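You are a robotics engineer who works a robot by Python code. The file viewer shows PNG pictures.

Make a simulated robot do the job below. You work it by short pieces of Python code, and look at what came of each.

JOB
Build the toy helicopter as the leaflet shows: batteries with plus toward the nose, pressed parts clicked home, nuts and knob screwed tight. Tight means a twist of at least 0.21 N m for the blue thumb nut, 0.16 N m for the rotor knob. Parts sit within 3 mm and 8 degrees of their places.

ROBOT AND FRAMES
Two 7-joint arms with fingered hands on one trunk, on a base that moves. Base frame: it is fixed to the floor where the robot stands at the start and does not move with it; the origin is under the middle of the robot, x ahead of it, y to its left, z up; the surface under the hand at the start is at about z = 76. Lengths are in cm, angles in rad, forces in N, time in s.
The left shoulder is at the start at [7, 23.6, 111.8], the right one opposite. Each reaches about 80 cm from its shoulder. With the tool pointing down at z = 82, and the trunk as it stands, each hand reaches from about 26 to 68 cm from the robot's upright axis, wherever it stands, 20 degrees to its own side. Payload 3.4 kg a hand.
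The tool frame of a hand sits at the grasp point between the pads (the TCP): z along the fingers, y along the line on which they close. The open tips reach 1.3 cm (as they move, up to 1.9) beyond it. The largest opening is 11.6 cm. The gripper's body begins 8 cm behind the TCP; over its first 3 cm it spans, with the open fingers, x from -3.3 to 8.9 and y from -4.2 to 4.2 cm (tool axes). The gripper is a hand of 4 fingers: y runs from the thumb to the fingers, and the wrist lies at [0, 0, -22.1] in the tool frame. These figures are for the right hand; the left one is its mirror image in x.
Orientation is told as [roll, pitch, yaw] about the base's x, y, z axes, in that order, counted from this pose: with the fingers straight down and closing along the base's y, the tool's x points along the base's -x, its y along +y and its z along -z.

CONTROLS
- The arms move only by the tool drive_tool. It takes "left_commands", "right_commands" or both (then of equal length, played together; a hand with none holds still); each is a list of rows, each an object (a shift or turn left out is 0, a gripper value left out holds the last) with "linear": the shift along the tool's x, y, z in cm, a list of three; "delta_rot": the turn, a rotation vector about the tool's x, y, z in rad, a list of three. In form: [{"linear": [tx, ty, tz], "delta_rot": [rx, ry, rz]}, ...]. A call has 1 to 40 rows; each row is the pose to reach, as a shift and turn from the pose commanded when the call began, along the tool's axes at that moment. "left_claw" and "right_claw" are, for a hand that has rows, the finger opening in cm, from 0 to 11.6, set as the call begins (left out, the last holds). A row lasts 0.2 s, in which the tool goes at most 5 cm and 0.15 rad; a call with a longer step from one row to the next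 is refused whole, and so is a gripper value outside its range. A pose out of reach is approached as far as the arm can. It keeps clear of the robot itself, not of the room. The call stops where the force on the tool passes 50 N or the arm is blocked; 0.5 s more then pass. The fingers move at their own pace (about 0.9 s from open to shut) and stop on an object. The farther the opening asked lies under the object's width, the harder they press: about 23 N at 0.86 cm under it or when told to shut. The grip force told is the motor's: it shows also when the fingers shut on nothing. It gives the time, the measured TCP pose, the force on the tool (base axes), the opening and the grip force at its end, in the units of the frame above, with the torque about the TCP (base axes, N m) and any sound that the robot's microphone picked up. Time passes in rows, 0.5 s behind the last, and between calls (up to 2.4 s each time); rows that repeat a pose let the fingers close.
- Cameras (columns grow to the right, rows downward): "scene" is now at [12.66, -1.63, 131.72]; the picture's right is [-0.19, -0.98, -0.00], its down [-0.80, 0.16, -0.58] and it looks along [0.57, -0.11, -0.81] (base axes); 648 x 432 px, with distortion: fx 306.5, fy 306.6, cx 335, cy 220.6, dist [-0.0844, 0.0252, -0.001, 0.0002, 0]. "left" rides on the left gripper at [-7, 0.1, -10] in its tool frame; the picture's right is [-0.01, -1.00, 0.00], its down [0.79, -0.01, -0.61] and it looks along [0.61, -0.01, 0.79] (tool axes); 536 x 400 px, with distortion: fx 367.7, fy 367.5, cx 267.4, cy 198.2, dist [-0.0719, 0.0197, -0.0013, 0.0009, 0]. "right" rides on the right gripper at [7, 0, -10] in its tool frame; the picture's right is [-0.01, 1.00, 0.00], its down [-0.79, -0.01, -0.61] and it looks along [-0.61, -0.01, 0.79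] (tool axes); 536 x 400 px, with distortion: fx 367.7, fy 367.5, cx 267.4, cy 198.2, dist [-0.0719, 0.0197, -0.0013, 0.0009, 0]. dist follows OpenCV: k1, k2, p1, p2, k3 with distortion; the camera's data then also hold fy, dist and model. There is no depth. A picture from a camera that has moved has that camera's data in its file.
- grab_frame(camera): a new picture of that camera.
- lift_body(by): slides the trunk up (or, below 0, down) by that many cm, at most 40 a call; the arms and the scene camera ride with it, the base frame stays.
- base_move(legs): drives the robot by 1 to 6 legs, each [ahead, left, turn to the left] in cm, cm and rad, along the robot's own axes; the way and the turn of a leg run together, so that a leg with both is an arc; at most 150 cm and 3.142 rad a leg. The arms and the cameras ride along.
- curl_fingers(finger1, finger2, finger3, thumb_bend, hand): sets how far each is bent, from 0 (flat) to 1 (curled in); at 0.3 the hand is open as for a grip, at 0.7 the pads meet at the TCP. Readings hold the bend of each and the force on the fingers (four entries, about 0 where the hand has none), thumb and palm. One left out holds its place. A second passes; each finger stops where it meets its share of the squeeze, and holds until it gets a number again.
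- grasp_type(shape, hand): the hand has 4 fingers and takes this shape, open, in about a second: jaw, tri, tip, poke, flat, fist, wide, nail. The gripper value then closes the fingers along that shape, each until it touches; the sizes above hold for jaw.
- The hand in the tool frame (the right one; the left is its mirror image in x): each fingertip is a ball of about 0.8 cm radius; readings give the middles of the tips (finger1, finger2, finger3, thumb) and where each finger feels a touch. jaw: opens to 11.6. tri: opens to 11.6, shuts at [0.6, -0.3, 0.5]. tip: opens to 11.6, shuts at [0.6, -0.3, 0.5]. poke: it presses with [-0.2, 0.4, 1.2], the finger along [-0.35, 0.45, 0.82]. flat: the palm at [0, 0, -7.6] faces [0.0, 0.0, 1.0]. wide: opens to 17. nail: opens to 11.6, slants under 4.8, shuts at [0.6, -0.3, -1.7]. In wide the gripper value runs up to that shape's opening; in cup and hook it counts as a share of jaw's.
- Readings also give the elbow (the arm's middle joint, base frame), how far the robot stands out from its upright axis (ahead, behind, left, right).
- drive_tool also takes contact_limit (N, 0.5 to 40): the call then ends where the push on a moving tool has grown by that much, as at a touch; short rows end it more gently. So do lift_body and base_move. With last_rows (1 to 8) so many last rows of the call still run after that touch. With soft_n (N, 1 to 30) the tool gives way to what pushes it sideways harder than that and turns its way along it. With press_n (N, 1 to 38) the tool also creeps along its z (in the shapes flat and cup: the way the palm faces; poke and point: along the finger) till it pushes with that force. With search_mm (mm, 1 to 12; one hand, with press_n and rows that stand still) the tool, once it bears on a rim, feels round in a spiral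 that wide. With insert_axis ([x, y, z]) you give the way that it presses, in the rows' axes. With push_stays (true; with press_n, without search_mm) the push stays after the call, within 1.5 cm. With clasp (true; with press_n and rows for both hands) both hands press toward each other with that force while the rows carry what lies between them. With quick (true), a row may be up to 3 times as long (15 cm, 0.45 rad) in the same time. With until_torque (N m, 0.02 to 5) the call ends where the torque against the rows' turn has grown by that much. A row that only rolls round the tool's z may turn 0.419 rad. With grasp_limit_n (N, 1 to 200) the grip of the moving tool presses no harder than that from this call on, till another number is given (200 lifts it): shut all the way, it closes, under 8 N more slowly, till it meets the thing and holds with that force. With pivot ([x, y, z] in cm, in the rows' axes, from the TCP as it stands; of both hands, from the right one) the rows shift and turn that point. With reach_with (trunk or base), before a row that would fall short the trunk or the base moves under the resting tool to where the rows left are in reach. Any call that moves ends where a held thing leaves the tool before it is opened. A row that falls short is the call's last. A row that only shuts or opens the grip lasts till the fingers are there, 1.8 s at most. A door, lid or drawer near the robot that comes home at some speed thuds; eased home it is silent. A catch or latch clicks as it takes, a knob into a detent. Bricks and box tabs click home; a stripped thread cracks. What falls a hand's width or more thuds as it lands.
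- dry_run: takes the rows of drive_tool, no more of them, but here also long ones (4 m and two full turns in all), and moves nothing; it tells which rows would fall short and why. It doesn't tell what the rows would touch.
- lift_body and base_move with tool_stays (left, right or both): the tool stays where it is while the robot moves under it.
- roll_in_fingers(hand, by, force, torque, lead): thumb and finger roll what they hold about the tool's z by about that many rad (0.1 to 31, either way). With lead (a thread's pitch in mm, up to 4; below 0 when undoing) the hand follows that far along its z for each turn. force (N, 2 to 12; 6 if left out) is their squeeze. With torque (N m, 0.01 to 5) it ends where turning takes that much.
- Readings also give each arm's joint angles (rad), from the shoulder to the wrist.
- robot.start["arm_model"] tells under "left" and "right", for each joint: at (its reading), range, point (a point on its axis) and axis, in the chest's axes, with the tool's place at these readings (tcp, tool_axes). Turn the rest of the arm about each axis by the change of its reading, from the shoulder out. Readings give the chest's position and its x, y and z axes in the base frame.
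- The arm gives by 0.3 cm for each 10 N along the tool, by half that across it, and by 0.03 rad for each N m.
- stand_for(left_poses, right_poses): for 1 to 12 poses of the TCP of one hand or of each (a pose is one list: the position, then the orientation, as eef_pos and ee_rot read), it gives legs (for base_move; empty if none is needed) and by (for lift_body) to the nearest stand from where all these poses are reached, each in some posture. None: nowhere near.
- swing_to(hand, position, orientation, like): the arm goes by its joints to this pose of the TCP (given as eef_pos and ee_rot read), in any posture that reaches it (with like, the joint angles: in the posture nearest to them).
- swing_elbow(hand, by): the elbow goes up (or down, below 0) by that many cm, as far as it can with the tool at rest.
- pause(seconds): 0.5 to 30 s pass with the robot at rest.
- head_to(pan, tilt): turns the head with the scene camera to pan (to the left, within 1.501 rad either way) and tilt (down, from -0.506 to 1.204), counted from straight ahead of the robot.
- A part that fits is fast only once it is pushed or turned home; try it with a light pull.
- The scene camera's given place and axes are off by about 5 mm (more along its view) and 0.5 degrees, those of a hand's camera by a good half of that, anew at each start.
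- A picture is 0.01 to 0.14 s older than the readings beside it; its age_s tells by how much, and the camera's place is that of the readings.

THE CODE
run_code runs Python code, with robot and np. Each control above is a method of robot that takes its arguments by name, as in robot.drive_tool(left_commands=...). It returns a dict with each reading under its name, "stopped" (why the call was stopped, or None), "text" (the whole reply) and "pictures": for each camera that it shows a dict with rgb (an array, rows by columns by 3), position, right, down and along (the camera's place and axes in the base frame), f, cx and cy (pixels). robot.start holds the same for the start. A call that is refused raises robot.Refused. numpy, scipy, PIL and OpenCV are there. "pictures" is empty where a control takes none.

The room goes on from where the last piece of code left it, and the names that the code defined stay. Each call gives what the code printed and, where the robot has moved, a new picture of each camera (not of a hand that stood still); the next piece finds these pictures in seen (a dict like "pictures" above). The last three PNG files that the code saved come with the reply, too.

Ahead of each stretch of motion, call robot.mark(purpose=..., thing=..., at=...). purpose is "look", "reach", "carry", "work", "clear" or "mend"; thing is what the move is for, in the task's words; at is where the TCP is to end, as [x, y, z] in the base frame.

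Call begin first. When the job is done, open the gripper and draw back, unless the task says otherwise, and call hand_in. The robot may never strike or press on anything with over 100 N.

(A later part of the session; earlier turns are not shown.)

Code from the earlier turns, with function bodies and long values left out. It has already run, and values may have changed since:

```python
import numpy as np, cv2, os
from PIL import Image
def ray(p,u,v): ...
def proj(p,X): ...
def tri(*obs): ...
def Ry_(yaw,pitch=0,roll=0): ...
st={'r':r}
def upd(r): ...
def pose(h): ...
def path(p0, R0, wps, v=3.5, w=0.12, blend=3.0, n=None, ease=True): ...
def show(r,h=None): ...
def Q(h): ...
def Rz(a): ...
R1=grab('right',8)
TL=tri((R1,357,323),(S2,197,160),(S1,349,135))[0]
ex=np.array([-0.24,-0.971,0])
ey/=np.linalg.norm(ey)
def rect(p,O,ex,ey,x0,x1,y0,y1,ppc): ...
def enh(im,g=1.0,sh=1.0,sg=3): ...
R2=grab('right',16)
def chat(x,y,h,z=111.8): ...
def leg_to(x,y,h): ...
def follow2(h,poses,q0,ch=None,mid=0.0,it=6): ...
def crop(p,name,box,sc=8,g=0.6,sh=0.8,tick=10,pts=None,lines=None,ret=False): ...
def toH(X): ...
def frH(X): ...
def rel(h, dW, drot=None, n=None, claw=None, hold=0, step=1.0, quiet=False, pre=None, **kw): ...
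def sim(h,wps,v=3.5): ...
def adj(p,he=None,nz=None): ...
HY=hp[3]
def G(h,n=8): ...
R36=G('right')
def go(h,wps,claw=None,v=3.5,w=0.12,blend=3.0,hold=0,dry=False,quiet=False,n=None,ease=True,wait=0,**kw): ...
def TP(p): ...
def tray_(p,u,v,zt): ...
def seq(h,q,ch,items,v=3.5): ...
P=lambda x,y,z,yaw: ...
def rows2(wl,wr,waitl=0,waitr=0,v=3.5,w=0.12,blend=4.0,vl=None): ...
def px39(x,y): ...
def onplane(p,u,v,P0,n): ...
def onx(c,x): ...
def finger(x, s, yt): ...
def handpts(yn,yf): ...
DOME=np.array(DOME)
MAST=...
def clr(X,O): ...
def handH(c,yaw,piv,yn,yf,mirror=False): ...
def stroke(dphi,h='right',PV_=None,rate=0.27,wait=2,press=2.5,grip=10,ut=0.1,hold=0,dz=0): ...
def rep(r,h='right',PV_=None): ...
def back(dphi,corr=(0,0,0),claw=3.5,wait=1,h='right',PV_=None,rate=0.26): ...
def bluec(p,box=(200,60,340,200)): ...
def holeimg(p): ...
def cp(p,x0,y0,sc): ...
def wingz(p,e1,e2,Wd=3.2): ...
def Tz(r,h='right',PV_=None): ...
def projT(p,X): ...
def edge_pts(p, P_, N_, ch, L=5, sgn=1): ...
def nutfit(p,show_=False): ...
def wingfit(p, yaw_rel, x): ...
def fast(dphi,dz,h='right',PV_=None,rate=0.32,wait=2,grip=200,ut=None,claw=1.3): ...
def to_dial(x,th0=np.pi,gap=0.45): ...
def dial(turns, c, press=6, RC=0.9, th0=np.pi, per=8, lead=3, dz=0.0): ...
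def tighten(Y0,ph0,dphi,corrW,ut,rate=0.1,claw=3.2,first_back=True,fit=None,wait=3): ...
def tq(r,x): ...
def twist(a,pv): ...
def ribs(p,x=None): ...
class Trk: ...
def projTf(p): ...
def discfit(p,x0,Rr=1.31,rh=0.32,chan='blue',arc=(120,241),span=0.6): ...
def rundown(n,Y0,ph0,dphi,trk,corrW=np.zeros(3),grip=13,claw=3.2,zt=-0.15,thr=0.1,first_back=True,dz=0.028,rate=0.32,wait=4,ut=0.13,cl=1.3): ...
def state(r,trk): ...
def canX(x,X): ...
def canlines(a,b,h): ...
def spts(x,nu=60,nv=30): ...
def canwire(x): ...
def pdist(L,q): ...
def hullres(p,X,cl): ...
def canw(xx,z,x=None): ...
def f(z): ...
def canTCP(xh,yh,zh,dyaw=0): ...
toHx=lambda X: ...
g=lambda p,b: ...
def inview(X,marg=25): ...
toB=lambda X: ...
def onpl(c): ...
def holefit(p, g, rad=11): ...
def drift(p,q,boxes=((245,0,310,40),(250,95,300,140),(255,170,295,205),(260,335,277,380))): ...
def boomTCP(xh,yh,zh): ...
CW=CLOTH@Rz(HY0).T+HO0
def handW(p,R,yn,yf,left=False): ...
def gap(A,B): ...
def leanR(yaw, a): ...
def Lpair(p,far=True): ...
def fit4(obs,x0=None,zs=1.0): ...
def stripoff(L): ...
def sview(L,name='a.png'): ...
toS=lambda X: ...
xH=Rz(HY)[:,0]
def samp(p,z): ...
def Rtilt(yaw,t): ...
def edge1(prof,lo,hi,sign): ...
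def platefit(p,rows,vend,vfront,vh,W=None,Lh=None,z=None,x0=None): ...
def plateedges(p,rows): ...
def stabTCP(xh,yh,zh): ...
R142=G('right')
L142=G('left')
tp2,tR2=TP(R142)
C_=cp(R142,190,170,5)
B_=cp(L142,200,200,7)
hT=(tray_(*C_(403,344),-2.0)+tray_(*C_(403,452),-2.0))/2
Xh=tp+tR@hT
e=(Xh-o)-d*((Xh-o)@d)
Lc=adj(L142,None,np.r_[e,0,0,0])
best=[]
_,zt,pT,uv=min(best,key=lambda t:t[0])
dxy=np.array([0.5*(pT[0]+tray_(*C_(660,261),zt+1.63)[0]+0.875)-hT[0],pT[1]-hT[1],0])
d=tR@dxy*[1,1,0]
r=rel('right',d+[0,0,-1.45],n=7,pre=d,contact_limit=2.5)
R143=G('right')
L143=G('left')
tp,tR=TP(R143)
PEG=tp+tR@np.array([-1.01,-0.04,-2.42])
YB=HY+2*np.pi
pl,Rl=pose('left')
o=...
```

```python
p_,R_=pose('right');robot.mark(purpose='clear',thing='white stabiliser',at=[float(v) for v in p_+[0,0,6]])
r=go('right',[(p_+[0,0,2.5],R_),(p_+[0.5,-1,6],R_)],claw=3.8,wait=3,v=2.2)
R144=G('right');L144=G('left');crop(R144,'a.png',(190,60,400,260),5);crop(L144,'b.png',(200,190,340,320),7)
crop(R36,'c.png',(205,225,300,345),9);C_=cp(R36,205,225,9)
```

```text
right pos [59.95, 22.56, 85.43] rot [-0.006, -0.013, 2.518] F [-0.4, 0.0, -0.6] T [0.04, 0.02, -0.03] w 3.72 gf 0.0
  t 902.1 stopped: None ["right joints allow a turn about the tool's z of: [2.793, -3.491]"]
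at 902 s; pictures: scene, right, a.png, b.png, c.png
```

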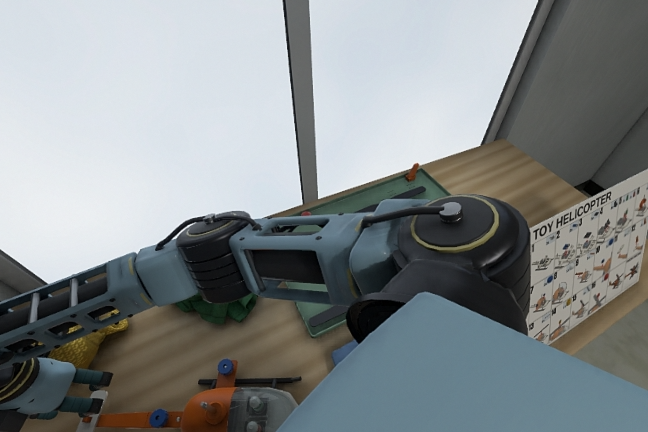

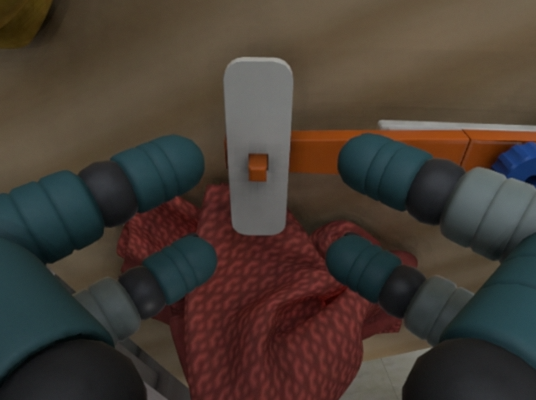

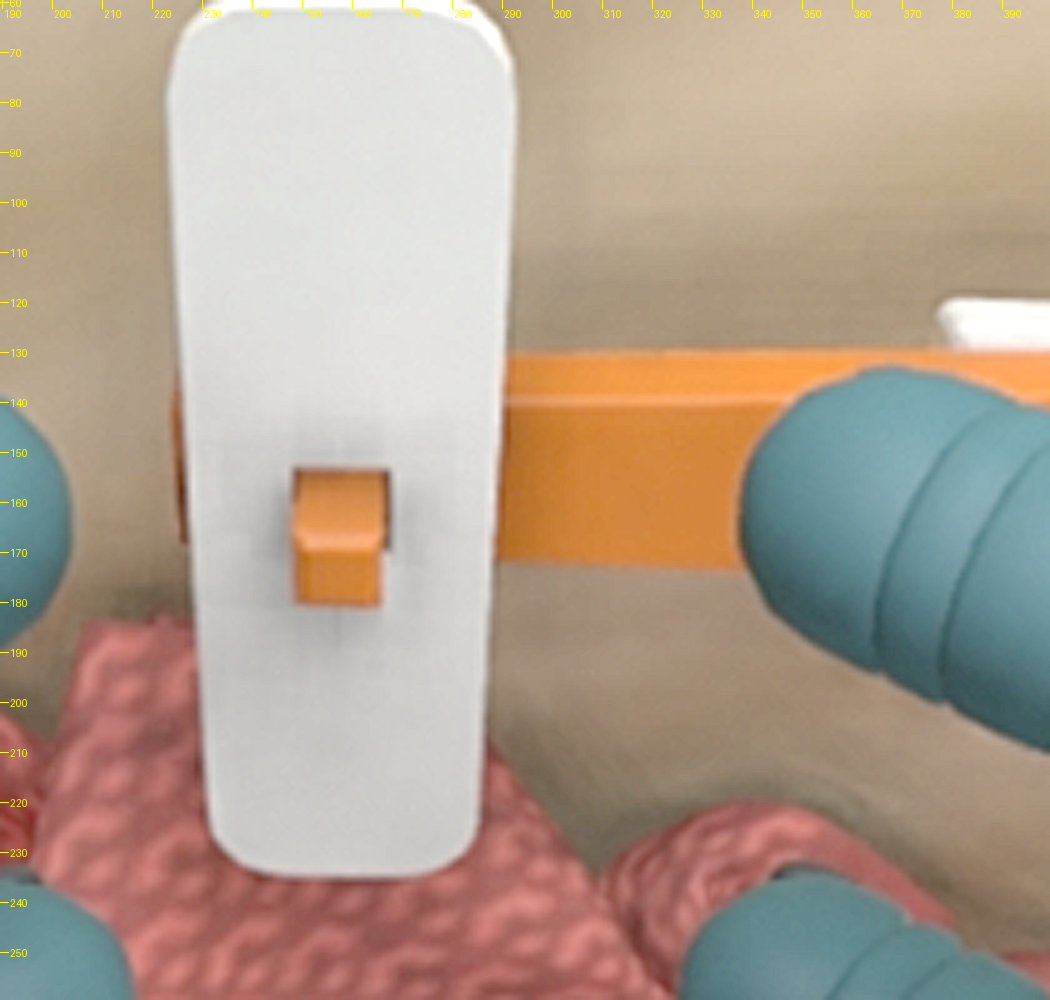

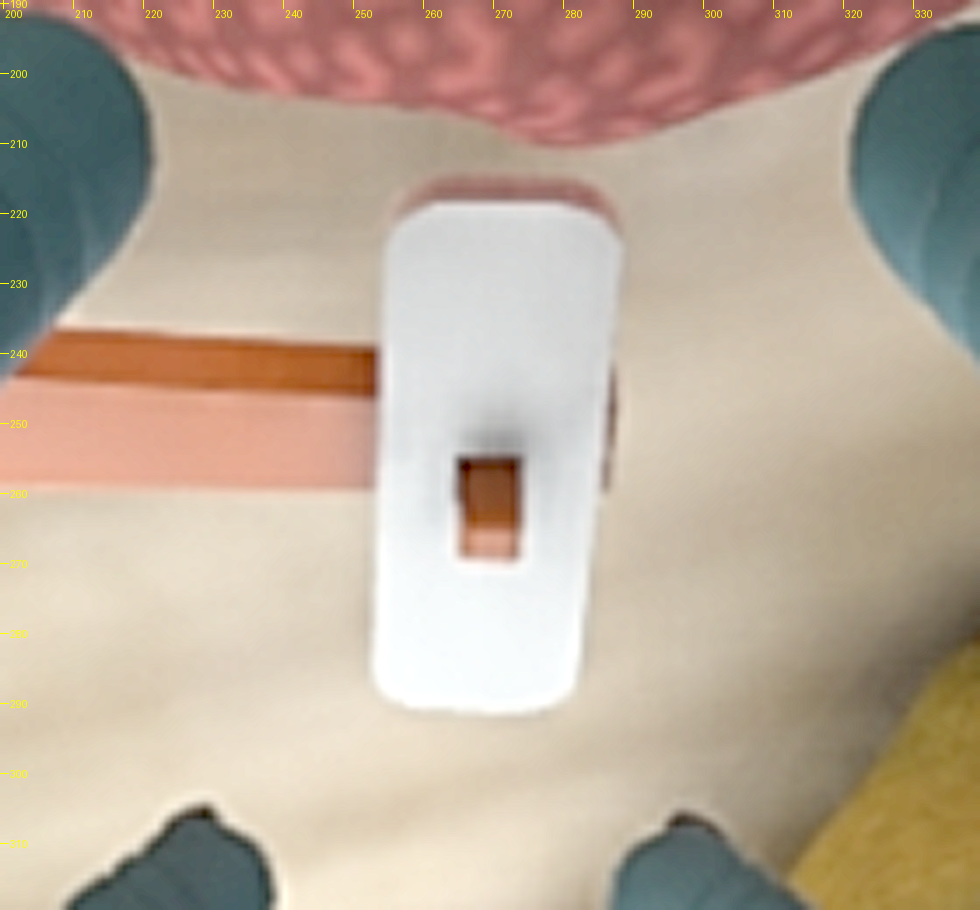

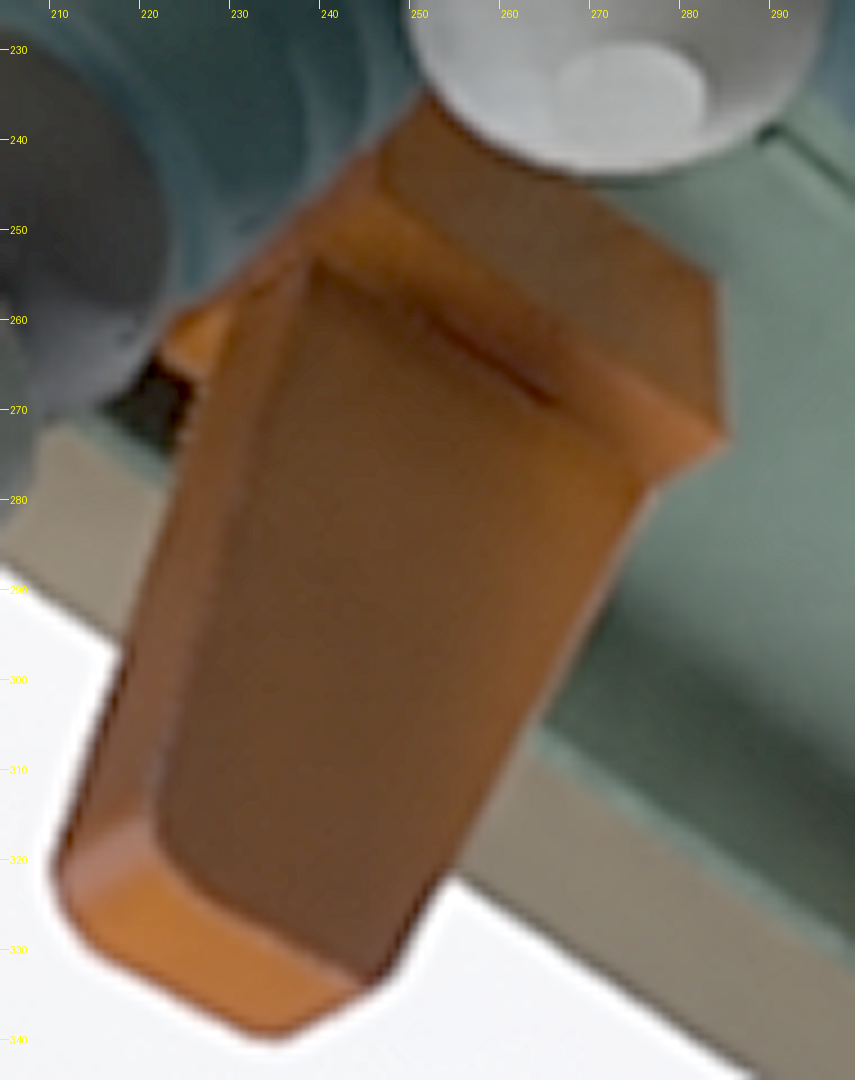

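```python
import inspect
S145=robot.grab_frame(camera='scene')['pictures']['scene'];R145=G('right');L145=G('left')
Image.fromarray(R145['rgb']).resize((1072,800)).save('a.png');Image.fromarray(L145['rgb']).resize((1072,800)).save('b.png');Image.fromarray(S145['rgb']).resize((1296,864)).save('c.png')
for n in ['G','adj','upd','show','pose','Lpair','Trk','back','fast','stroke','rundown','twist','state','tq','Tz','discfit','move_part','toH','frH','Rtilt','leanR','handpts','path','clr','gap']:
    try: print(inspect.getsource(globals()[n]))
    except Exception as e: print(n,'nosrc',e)
```

```text
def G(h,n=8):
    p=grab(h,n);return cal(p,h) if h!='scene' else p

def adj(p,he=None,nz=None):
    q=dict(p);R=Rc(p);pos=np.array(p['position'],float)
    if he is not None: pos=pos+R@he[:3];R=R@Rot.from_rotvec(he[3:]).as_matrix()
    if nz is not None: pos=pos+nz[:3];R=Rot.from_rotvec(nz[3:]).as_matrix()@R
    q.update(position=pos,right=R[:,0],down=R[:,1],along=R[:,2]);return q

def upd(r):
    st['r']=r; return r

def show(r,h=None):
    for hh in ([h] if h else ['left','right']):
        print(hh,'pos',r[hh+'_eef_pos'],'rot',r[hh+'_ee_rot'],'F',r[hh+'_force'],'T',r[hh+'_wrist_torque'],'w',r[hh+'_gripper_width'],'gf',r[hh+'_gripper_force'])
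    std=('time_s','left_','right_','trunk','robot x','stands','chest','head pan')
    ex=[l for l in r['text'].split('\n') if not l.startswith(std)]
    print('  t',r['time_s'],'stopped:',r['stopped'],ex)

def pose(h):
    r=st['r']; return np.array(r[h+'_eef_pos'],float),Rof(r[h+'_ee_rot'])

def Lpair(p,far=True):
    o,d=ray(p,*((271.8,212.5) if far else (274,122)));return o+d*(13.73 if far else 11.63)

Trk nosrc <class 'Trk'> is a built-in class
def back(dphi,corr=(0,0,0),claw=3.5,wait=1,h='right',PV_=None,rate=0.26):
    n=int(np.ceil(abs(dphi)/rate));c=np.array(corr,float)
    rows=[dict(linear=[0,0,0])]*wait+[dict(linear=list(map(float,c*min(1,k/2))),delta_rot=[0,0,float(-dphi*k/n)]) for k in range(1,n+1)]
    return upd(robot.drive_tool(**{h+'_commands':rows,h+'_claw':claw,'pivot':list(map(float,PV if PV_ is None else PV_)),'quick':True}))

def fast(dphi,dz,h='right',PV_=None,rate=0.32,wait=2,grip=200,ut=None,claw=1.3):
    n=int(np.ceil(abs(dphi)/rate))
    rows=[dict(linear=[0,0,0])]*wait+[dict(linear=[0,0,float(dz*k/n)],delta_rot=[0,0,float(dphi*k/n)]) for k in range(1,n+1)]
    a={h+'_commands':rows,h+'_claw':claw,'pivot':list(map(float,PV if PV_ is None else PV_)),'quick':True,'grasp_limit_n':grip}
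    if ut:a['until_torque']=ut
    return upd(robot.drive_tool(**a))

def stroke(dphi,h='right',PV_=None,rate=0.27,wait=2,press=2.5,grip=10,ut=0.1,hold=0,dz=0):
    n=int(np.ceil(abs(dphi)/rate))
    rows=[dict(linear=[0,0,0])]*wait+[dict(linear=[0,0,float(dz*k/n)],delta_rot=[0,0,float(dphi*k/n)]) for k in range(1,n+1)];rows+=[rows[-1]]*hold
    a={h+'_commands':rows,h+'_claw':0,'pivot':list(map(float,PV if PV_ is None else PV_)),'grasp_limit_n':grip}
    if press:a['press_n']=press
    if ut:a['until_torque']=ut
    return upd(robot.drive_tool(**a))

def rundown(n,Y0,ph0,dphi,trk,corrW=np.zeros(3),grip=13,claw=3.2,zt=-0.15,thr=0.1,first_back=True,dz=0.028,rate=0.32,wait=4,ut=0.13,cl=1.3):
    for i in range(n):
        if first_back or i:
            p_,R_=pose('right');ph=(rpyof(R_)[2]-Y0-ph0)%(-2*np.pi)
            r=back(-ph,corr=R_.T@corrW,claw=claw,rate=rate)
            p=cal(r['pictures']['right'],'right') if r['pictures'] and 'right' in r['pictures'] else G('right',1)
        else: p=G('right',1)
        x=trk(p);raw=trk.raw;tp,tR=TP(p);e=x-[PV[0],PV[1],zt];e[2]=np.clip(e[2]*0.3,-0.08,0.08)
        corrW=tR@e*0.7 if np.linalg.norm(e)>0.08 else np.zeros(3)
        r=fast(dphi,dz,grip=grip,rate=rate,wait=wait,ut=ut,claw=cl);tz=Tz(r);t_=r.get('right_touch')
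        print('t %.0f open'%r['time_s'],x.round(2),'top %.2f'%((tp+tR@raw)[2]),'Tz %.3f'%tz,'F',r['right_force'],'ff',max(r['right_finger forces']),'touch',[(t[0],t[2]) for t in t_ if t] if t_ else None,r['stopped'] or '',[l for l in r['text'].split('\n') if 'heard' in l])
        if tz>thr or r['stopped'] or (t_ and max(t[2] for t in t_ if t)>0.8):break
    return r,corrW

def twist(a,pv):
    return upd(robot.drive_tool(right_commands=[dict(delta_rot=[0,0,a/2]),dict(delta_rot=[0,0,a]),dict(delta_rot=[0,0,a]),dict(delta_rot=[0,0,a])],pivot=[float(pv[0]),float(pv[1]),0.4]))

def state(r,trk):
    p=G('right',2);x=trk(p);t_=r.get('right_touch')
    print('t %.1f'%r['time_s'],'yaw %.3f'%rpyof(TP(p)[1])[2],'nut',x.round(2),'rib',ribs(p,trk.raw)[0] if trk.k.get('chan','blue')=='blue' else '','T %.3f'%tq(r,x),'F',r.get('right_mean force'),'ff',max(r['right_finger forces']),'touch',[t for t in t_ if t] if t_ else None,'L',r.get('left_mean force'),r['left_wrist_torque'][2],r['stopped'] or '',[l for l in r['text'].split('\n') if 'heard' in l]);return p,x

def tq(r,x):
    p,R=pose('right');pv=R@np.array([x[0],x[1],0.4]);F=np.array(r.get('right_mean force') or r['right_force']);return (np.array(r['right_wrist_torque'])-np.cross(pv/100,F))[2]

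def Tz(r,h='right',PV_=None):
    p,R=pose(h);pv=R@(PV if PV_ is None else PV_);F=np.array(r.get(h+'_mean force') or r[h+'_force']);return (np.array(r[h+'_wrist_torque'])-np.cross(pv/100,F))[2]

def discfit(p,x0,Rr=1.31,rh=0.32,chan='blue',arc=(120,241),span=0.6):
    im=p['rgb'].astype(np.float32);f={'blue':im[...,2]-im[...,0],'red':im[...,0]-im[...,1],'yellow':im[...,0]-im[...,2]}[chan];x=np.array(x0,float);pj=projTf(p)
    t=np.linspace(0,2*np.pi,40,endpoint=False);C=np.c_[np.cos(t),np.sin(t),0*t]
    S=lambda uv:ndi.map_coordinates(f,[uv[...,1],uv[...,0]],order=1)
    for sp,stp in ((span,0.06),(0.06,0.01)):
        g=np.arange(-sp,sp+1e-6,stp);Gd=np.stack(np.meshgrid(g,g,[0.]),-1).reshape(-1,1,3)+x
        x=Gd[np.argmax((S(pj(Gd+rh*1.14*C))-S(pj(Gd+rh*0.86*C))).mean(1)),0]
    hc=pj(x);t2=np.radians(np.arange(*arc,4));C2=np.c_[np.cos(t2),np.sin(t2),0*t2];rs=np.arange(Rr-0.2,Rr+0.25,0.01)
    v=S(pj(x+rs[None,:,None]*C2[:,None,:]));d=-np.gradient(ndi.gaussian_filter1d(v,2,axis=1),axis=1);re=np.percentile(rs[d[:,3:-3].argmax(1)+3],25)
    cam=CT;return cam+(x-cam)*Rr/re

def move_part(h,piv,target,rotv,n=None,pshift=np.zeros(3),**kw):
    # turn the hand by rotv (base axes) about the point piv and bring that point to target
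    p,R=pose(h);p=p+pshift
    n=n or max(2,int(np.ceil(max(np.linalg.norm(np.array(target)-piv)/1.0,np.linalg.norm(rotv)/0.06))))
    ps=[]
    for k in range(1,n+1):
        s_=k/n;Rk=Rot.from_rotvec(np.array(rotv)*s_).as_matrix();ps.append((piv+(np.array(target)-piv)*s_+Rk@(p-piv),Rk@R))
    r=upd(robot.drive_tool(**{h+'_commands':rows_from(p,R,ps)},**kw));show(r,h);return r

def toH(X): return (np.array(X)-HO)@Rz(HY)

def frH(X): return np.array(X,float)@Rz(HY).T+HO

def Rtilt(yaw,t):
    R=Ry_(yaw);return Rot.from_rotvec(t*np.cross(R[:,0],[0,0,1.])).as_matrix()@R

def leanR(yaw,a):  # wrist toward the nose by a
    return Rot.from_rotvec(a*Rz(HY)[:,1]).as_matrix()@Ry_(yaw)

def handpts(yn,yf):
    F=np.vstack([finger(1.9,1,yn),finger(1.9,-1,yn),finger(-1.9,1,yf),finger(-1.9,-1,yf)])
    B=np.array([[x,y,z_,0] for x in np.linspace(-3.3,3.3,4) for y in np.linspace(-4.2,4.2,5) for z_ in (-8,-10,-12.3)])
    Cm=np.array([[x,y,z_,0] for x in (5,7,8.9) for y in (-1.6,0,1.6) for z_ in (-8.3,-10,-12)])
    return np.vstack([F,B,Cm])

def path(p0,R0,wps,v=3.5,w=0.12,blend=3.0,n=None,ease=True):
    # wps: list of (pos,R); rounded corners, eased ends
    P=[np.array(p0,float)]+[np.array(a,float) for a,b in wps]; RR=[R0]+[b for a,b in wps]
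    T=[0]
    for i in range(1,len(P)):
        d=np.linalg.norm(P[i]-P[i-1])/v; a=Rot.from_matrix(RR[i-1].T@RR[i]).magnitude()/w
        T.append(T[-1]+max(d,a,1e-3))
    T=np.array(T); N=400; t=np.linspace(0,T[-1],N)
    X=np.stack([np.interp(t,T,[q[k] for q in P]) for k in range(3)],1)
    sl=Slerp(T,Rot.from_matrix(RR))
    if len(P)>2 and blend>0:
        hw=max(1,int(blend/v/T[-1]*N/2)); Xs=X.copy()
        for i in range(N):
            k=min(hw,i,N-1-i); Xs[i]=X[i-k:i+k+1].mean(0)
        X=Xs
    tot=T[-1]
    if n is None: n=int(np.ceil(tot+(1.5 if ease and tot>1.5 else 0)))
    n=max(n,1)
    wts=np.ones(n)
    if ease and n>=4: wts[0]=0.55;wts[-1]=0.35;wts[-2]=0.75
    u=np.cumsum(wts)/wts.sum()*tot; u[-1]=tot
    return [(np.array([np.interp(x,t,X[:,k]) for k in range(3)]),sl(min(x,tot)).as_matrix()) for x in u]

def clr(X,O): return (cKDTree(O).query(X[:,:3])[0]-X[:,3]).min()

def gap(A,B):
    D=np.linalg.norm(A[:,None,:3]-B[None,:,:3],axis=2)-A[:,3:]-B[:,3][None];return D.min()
at 902 s; pictures: a.png, b.png, c.png
```

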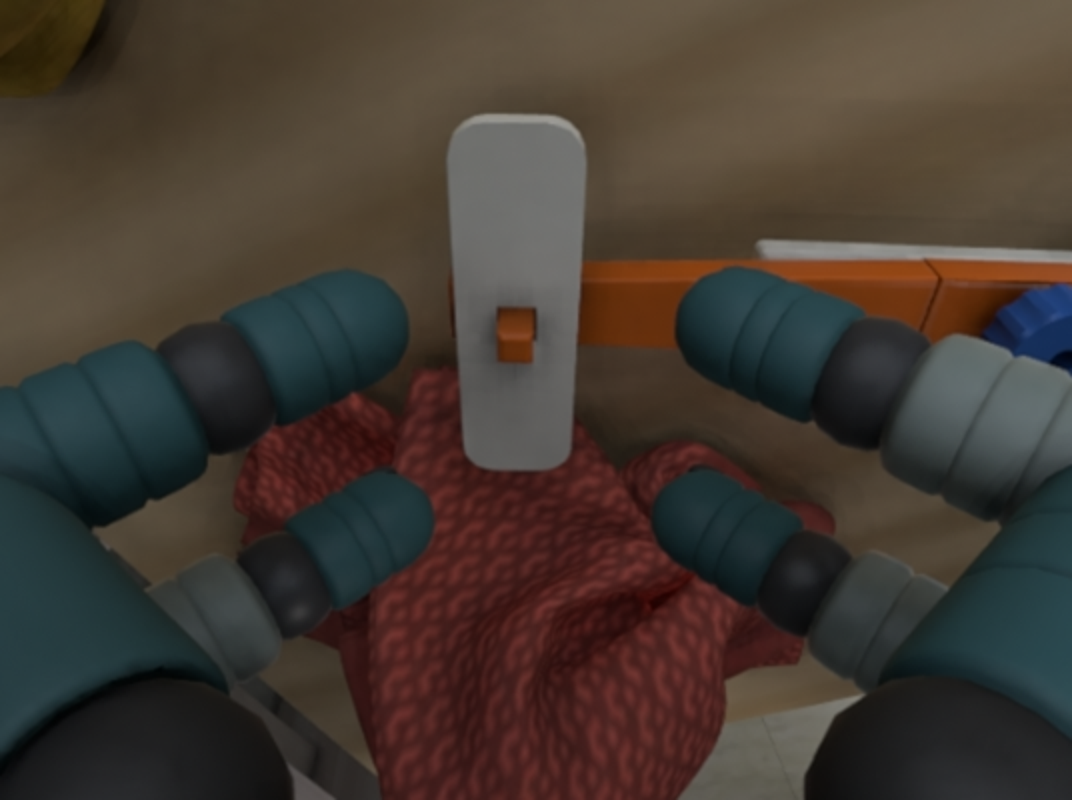

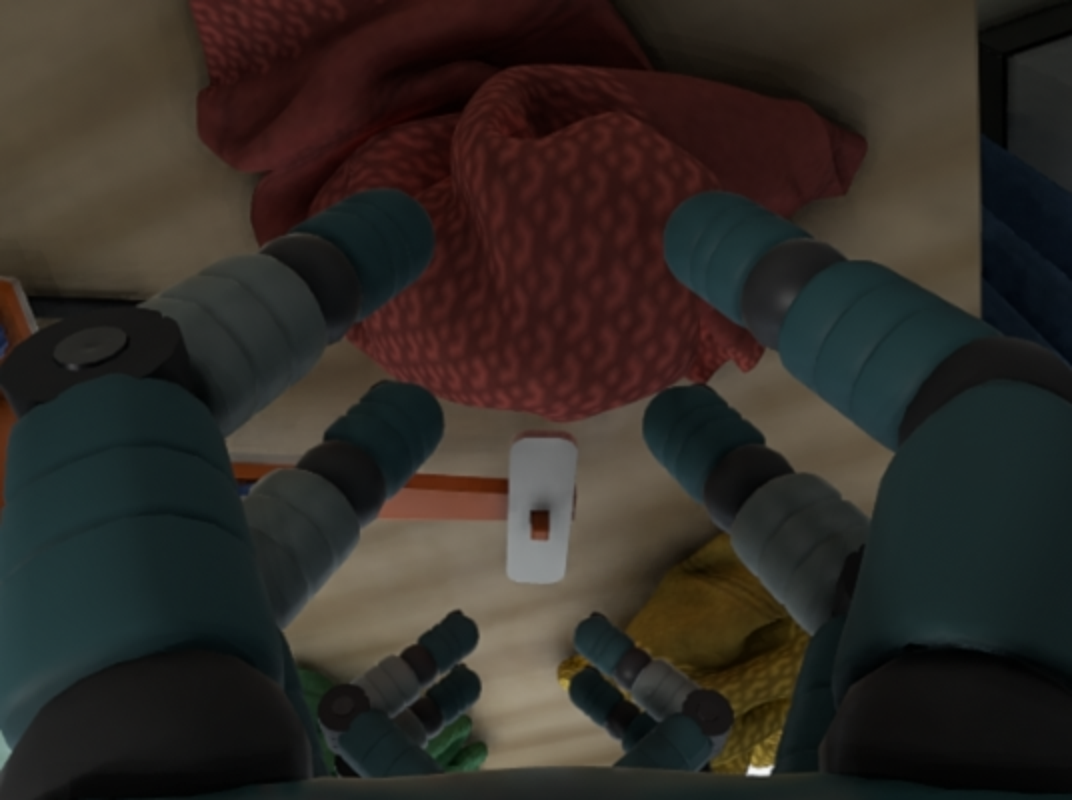

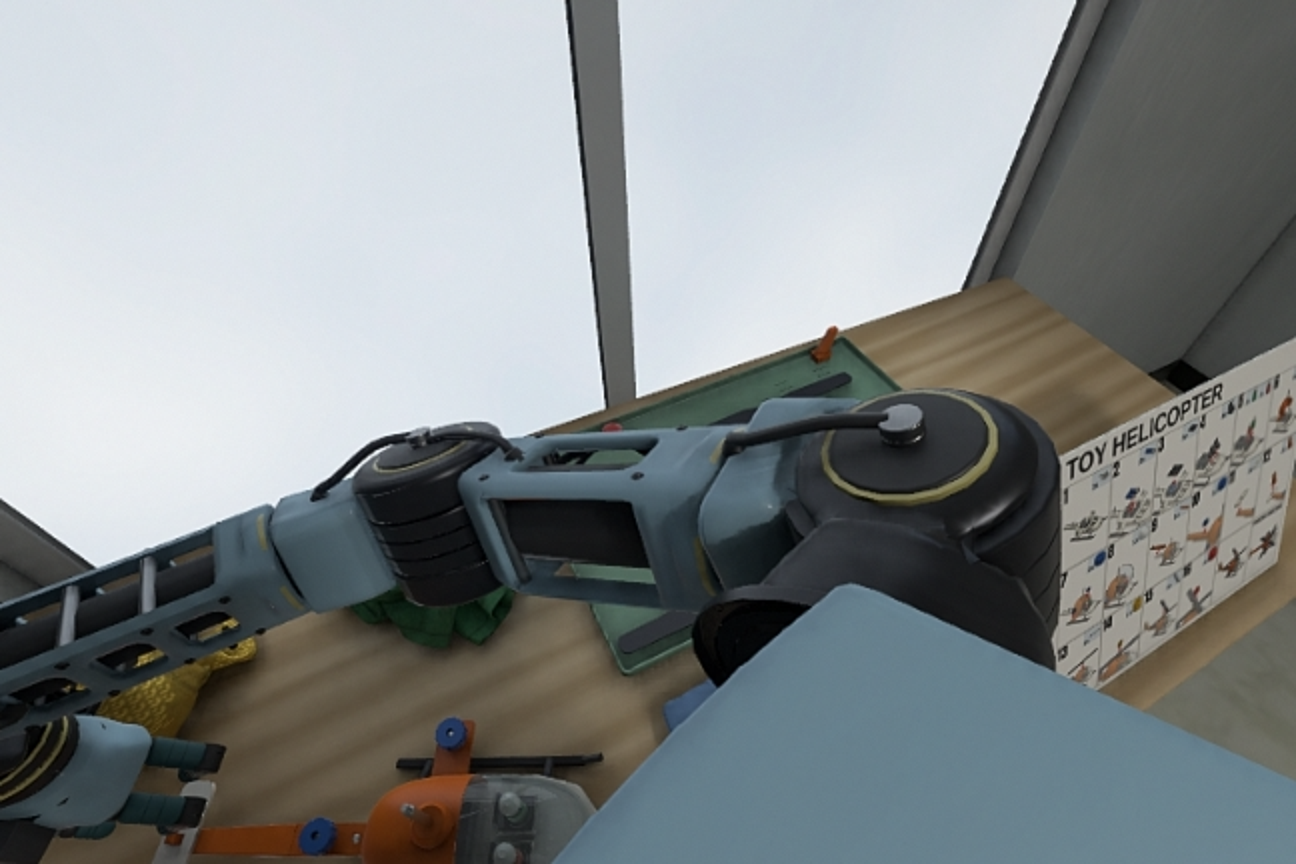

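```python
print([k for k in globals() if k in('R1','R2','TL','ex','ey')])
print(TL,ex,ey)
im=rect(R1,TL,ex,ey,0,42,0,28,32);Image.fromarray(enh(im,0.8,0.6,3)).save('a.png')
im=rect(R2,TL,ex,ey,0,42,0,28,32);Image.fromarray(enh(im,0.8,0.6,3)).save('b.png')
C_.save('c.png') if hasattr(C_,'save') else print(type(C_))
```

```text
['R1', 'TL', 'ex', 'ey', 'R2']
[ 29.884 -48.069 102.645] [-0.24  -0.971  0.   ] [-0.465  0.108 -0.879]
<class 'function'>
at 902 s; pictures: a.png, b.png
```

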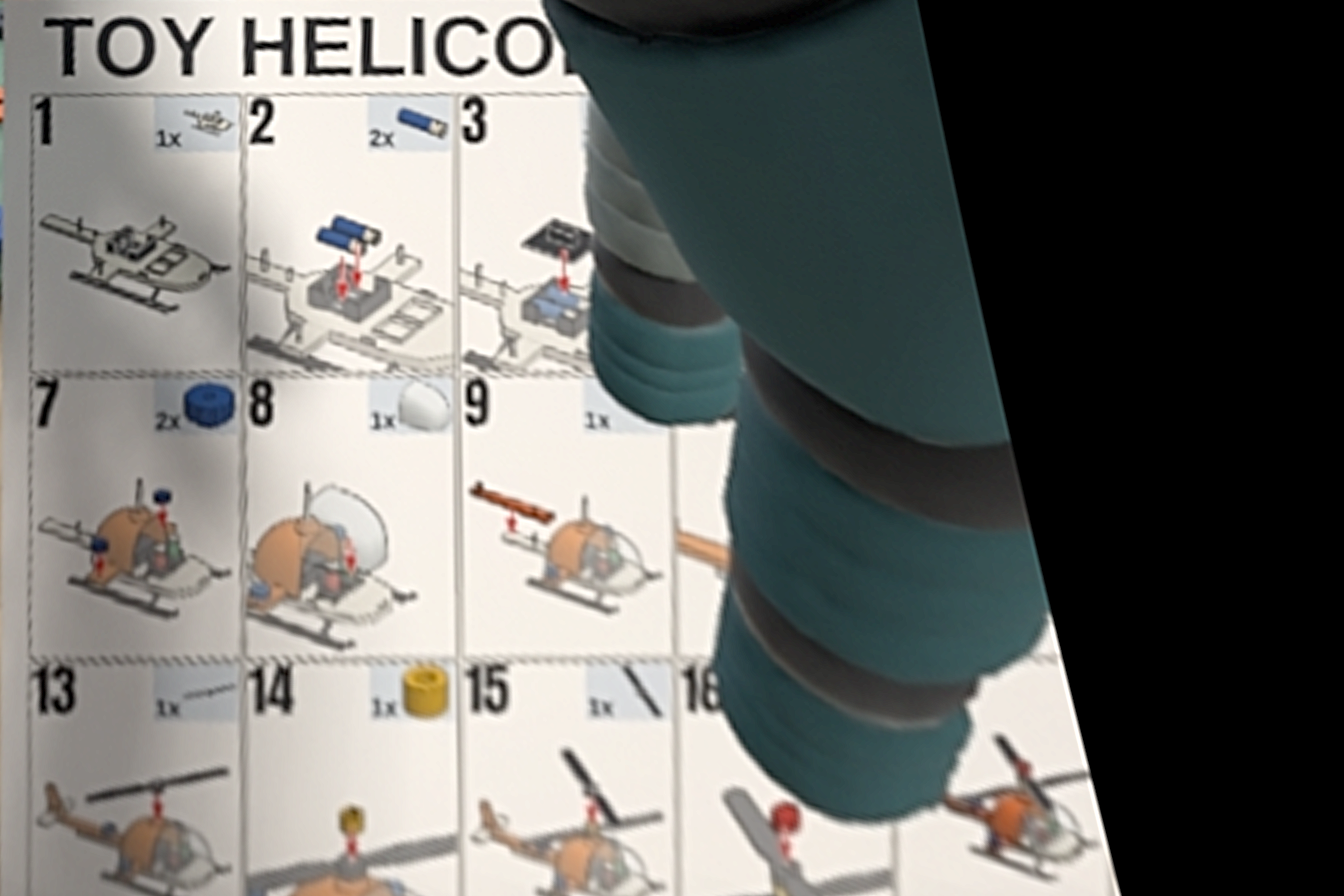

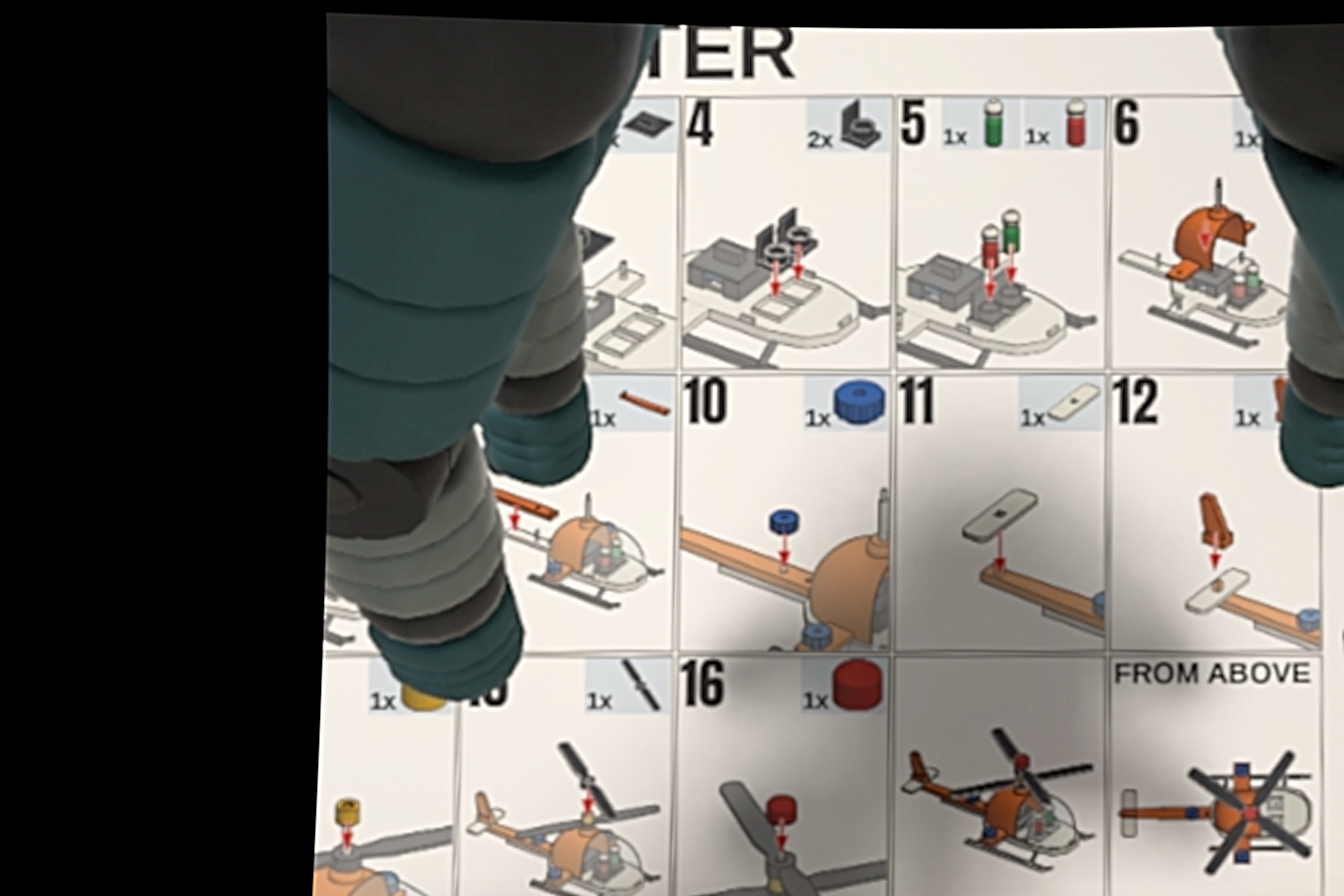

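```python
for nm,o in dict(endL=((R145,260,61),(L145,268.3,291)),endR=((R145,259,234.5),(L145,271.5,218.3)),peg=((R145,257.8,173),(L145,269.5,266))).items():
    X,e=tri(*o);print(nm,X.round(2),toH(X).round(2),e)
crop(R145,'a.png',(200,40,320,250),sc=5);crop(L145,'b.png',(230,200,310,305),sc=9)
print(pose('right'),Q('right'),Q('left'))
```

```text
endL [62.32 21.42 80.64] [-22.33   4.45   1.21] [0.02, 0.02]
endR [54.84 26.99 80.74] [-22.24  -4.88   1.3 ] [0.13, 0.13]
peg [58.58 24.22 81.63] [-22.3   -0.22   2.2 ] [0.11, 0.11]
(array([59.95, 22.56, 85.43]), array([[ 0.812, -0.584, -0.007],
       [-0.584, -0.812,  0.012],
       [-0.013, -0.006, -1.   ]])) [ 1.138 -0.051 -1.318  1.037 -2.072  1.559  0.438] [ 1.522  1.091 -1.662  2.162 -1.672  1.47   1.686]
at 902 s; pictures: a.png, b.png
```

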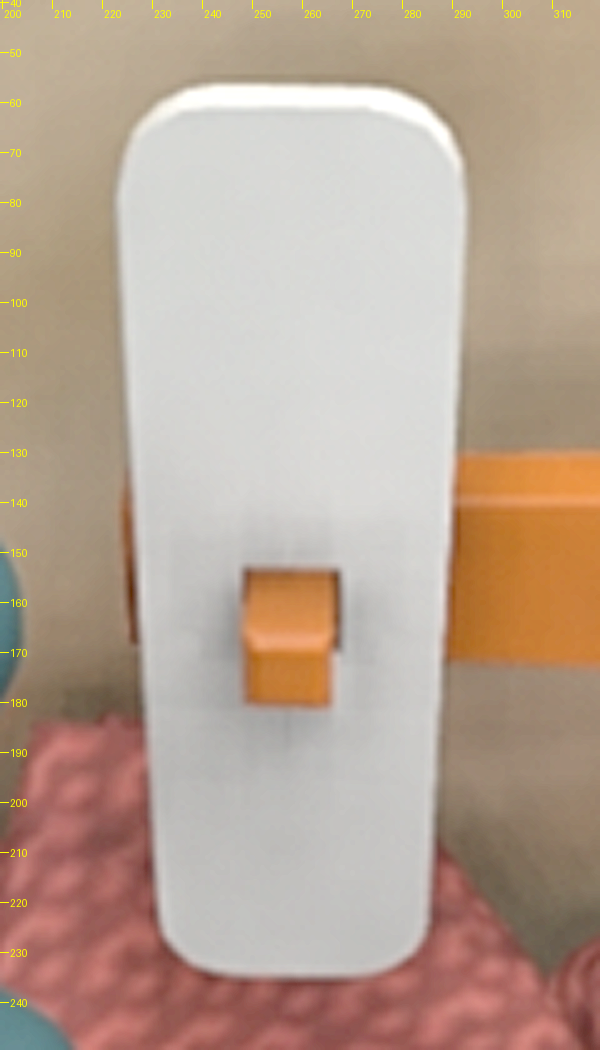

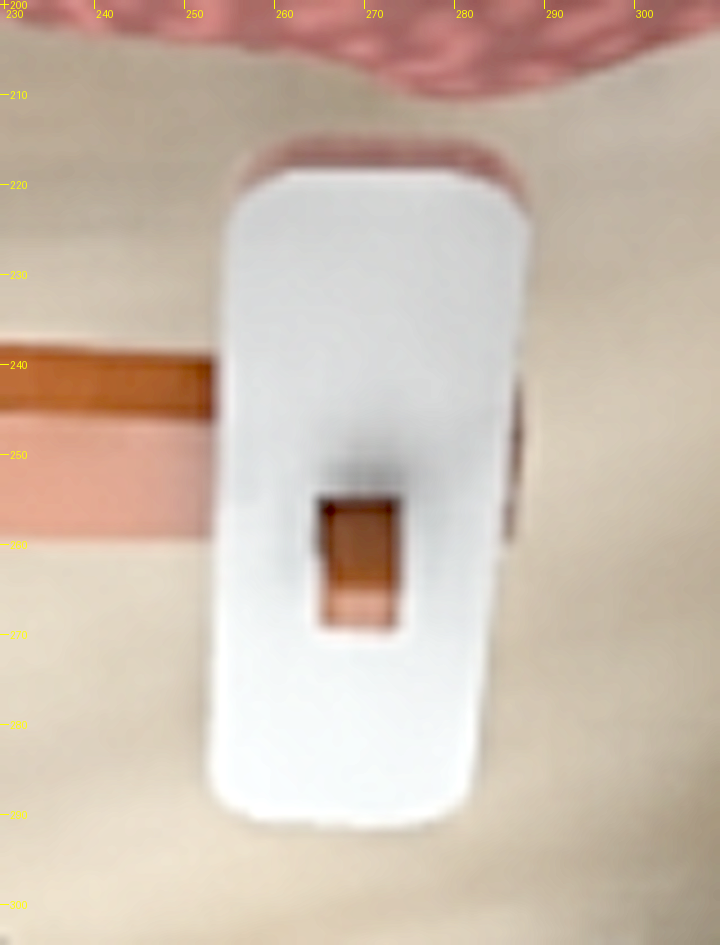

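```python
FINc=np.array([68.3,-69.9,76.5]);fa=1.39;fx=np.array([np.cos(fa),np.sin(fa),0]);fy=np.array([-np.sin(fa),np.cos(fa),0]);Z=np.array([0,0,1.])
def finlines(O,ex_,ey_,ez_):
    M=np.c_[ex_,ey_,ez_];L=[]
    for z in (0,1.2):L.append(np.array([[1.4,.96,z],[1.4,-.96,z],[-1.4,-.96,z],[-1.4,.96,z],[1.4,.96,z]])@M.T+O)
    L.append(np.array([[-.65,.4,5.4],[-.65,-.4,5.4],[-2.2,-.4,5.4],[-2.2,.4,5.4],[-.65,.4,5.4]])@M.T+O)
    return L
ims=[]
for nm in ['R35','R36','S145']:
    p=globals()[nm];u,v=proj(p,FINc+[0,0,2.5]);print(nm,u,v,p['position'])
    if 0<u<p['rgb'].shape[1] and 0<v<p['rgb'].shape[0]:
        s_=45 if nm[0]=='R' else 22
        ims.append(crop(p,None,(u-s_,v-s_,u+s_,v+s_),sc=int(450/s_/1.2),lines=finlines(FINc,fx,fy,Z),ret=True))
W=Image.new('RGB',(sum(i.width for i in ims),max(i.height for i in ims)));x=0
for i in ims:W.paste(i,(x,0));x+=i.width
W.save('a.png')
print(st['r']['text'])
```

```text
R35 251.27622625507695 230.21719635514754 [ 56.112 -77.837  94.987]
R36 254.9124622423437 286.32684546459944 [ 56.491 -77.897  90.617]
S145 410.76199324646046 170.59887145143745 [ 26.25  -3.33 140.5 ]
time_s: 902.1
left_eef_pos: [44.55, 33.58, 93.33]
left_ee_rot: [-0.004, 0.0, 2.53]
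left_force: [0.4, 0.1, 0.1]
left_wrist_torque: [0.01, -0.01, -0.01]
left_gripper_width: 3.64
left_gripper_force: 0.1
left_shape: jaw
left_bend: [0.58, 0.57, 0.57, 0.57]
left_finger forces: [0.0, 0.1, 0.0, 0.1, 0.0, 0.0]
left_fingertips: [[-1.92, 2.6, 0.49], [1.93, 2.7, 0.41], [1.92, -2.57, 0.38], [-1.94, -2.53, 0.48]]
left_joint angles: [1.522, 1.091, -1.662, 2.162, -1.672, 1.47, 1.686]
left_elbow: [19.74, 51.01, 118.92]
right_eef_pos: [59.95, 22.56, 85.43]
right_ee_rot: [-0.006, -0.013, 2.518]
right_force: [-0.4, 0.0, -0.6]
right_wrist_torque: [0.04, 0.02, -0.03]
right_gripper_width: 3.72
right_gripper_force: 0.0
right_shape: nail
right_bend: [0.61, 0.61, 0.61, 0.48]
right_finger forces: [0.0, 0.0, 0.0, 0.1, 0.0, 0.1]
right_fingertips: [[1.9, 2.6, -1.61], [-1.85, 2.62, -1.55], [-1.89, -2.6, -1.59], [1.92, -2.56, -1.7]]
right_joint angles: [1.138, -0.051, -1.318, 1.037, -2.072, 1.559, 0.438]
right_elbow: [51.6, -7.71, 109.38]
right joints allow a turn about the tool's z of: [2.793, -3.491]
trunk travel left (down, up): [-70.5, 23.5]
robot x, y, heading: [15.2, -0.19, 0.359]
stands out: [57.8, 26.3, 53.1, 29.0]
chest position: [15.42, 0.07, 119.72]
chest axes: [[0.9379, 0.3469, -0.0028], [-0.3469, 0.9379, -0.0012], [0.0022, 0.0021, 1.0]]
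head pan, tilt: [-1.052, 0.85]
at 902 s; pictures: none, as the robot has not moved
```

View /tmp/a.png

```text
The path /tmp/a.png does not exist. Please provide a valid path.
```

```python
import os;print(os.getcwd());W.save('d.png')
```

```text
/workdir/runs/start0
at 902 s; pictures: none, as the robot has not moved
```

View /workdir/runs/start0/d.png

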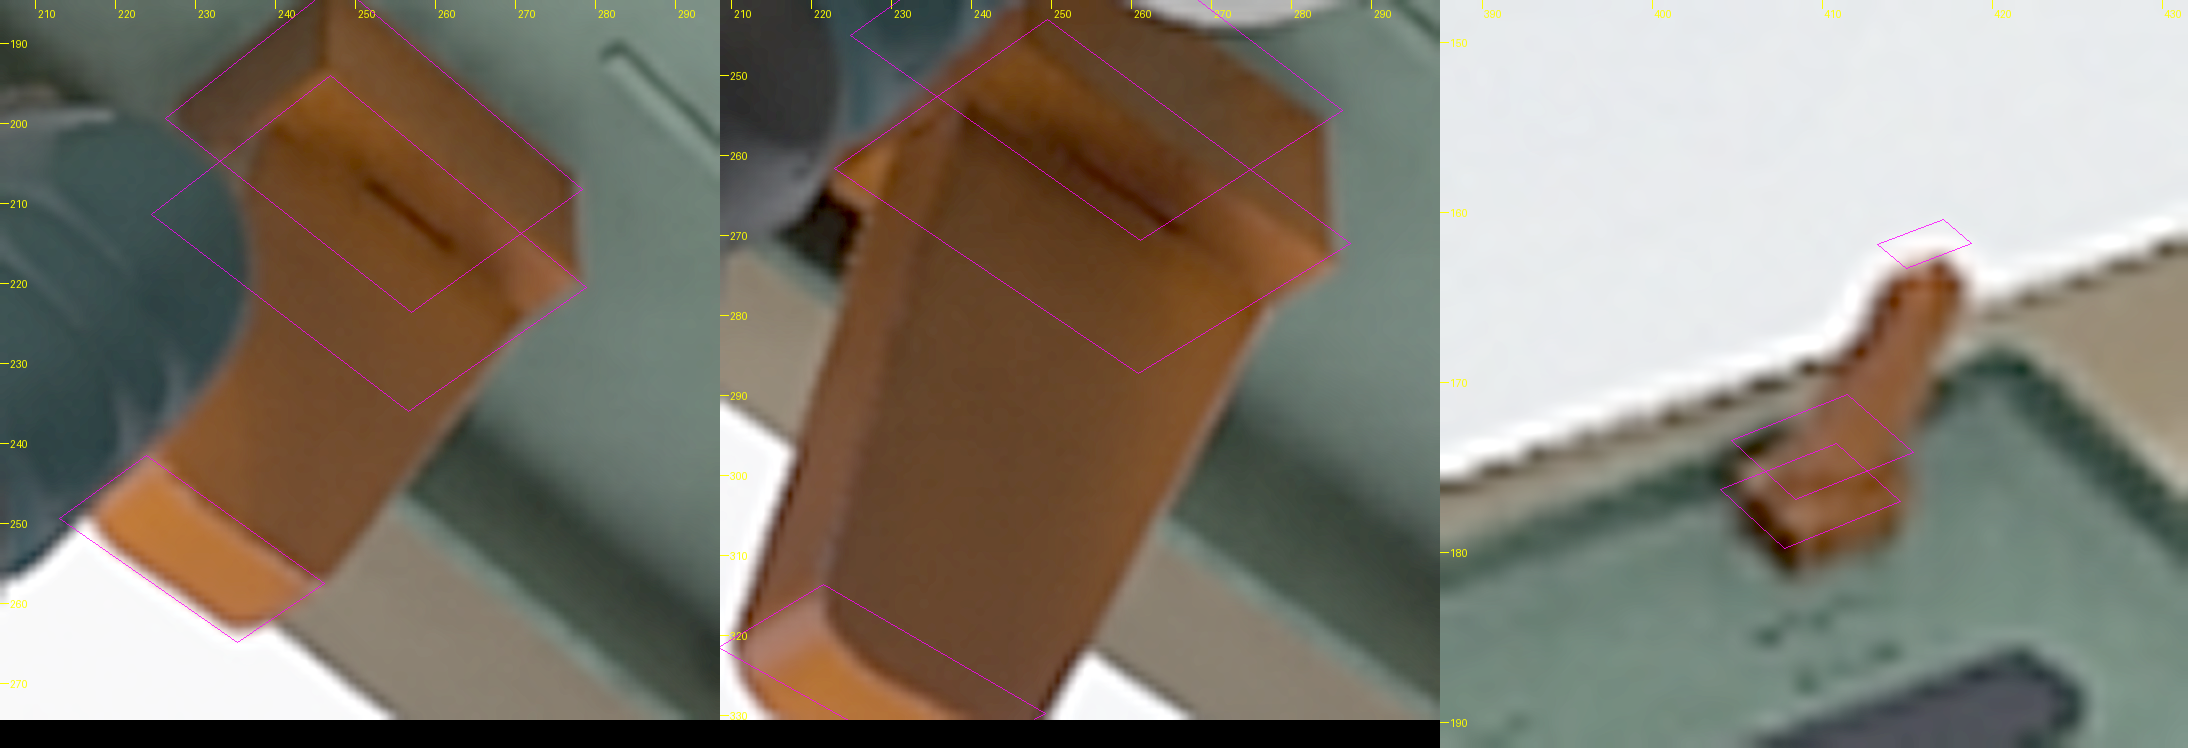

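```python
FARp=np.array([-1.814,-0.069,0.45]);NEARp=np.array([1.917,-0.048,0.45])
Rf=Ry_(fa);pin=FINc+fx*-0.37+Z*3.5;TG=pin-Rf@FARp;print(TG)
B1=(9.9,-22,0.355);b0=st['r']['robot x, y, heading']
def ride(X,a,b):  # point riding with the base from stand a to stand b
    return Rz(b[2]-a[2])@(np.array(X)-[a[0],a[1],0])+[b[0],b[1],0]
hov=TG+[0,0,6.5];pre=ride(hov,B1,b0);print(pre)
wr=[P(59.5,21,90,2.5),P(57.5,3,92,2.1),P(61,-22,92,1.7),P(*pre,fa+0.004)]
sim('right',wr)
ps=path(*pose('right'),wr,3.5);q=follow2('right',ps,Q('right'))[-1][0]
ch=chat(*B1,119.3)
q=seq('right',q,ch,[('down',[P(*TG,fa)]),('up',[P(*(TG+[0,0,7]),fa)])])
ch2=chat(15.4,1.0,0.359,119.3)
PEGt=np.array([58.62,24.22,81.8])
Rb=Ry_(YB);TPl=PEGt+xH*-0.37+Z*(3.5+0.5)-Rb@FARp;print(TPl,YB)
q=seq('right',q,ch2,[('carry',[P(61,-22,92,2.2),P(57.5,3,92,3.2),P(TPl[0],TPl[1],TPl[2]+2,YB)]),('down',[P(*(TPl-[0,0,1.7]),YB)])])
print(clr(np.vstack([handW(p,R,2.6,2.6) for p,R in ps]),CW))
```

```text
[ 67.839 -72.036  80.45 ]
[ 73.339 -49.994  86.95 ]
  maxerr 0.0 minmargin 0.2 leaf 20.4 min elbow z 108.0 end [ 0.748  1.405 -0.954  0.935 -1.549  1.34   0.019] [ 44.6   -42.497 115.98 ]
down       err 0.0 marg 0.69 leaf 13.9 [ 0.69  1.29 -0.99  0.8  -1.53  1.22 -0.04] [ 41. -63. 113.]
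up         err 0.0 marg 0.65 leaf 14.3 [ 0.75  1.43 -0.95  0.97 -1.54  1.35  0.04] [ 39. -65. 116.]
[59.995 25.918 86.25 ] 4.063072654298555
carry      err 0.0 marg 0.18 leaf 20.7 [ 1.22 -0.15 -1.31  0.91 -2.03  1.59 -1.12] [ 51.  -3. 111.]
down       err 0.0 marg 0.23 leaf 33.9 [ 1.17 -0.17 -1.34  0.84 -2.06  1.52 -1.15] [ 51.  -3. 110.]
8.51237892587723
at 902 s; pictures: none, as the robot has not moved
```

```python
robot.mark(purpose='reach',thing='orange fin',at=[float(a) for a in TG])
r=go('right',wr,claw=3.6,v=4.2,w=0.12,blend=6)
r=upd(robot.base_move(legs=[leg_to(*B1)]));show(r);print(r['robot x, y, heading'])
r=upd(robot.grasp_type(shape='jaw',hand='right'));show(r,'right')
R146=G('right')
crop(R146,'a.png',(0,0,536,400),sc=2,lines=finlines(FINc,fx,fy,Z),tick=50)
```

```text
right pos [73.36, -50.04, 87.01] rot [0.006, 0.004, 1.4] F [0.0, -0.1, 0.5] T [-0.01, 0.02, -0.01] w 3.72 gf 0.1
  t 907.6 stopped: None ["right joints allow a turn about the tool's z of: [2.967, -2.967]"]
left pos [39.13, 11.59, 93.33] rot [-0.004, 0.0, 2.529] F [0.0, -0.3, 0.4] T [0.01, 0.0, -0.01] w 3.64 gf 0.0
right pos [67.79, -72.0, 86.99] rot [0.004, 0.005, 1.395] F [-0.2, 0.4, -0.1] T [-0.01, -0.01, -0.01] w 3.72 gf 0.0
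  t 910.0 stopped: None []
[9.49, -22.35, 0.352]
right pos [67.8, -72.07, 86.92] rot [0.004, 0.005, 1.395] F [-0.6, 0.3, 0.2] T [0.02, -0.03, -0.01] w 11.48 gf 0.0
  t 910.9 stopped: None []
at 911 s; pictures: scene, right, left, a.png
```

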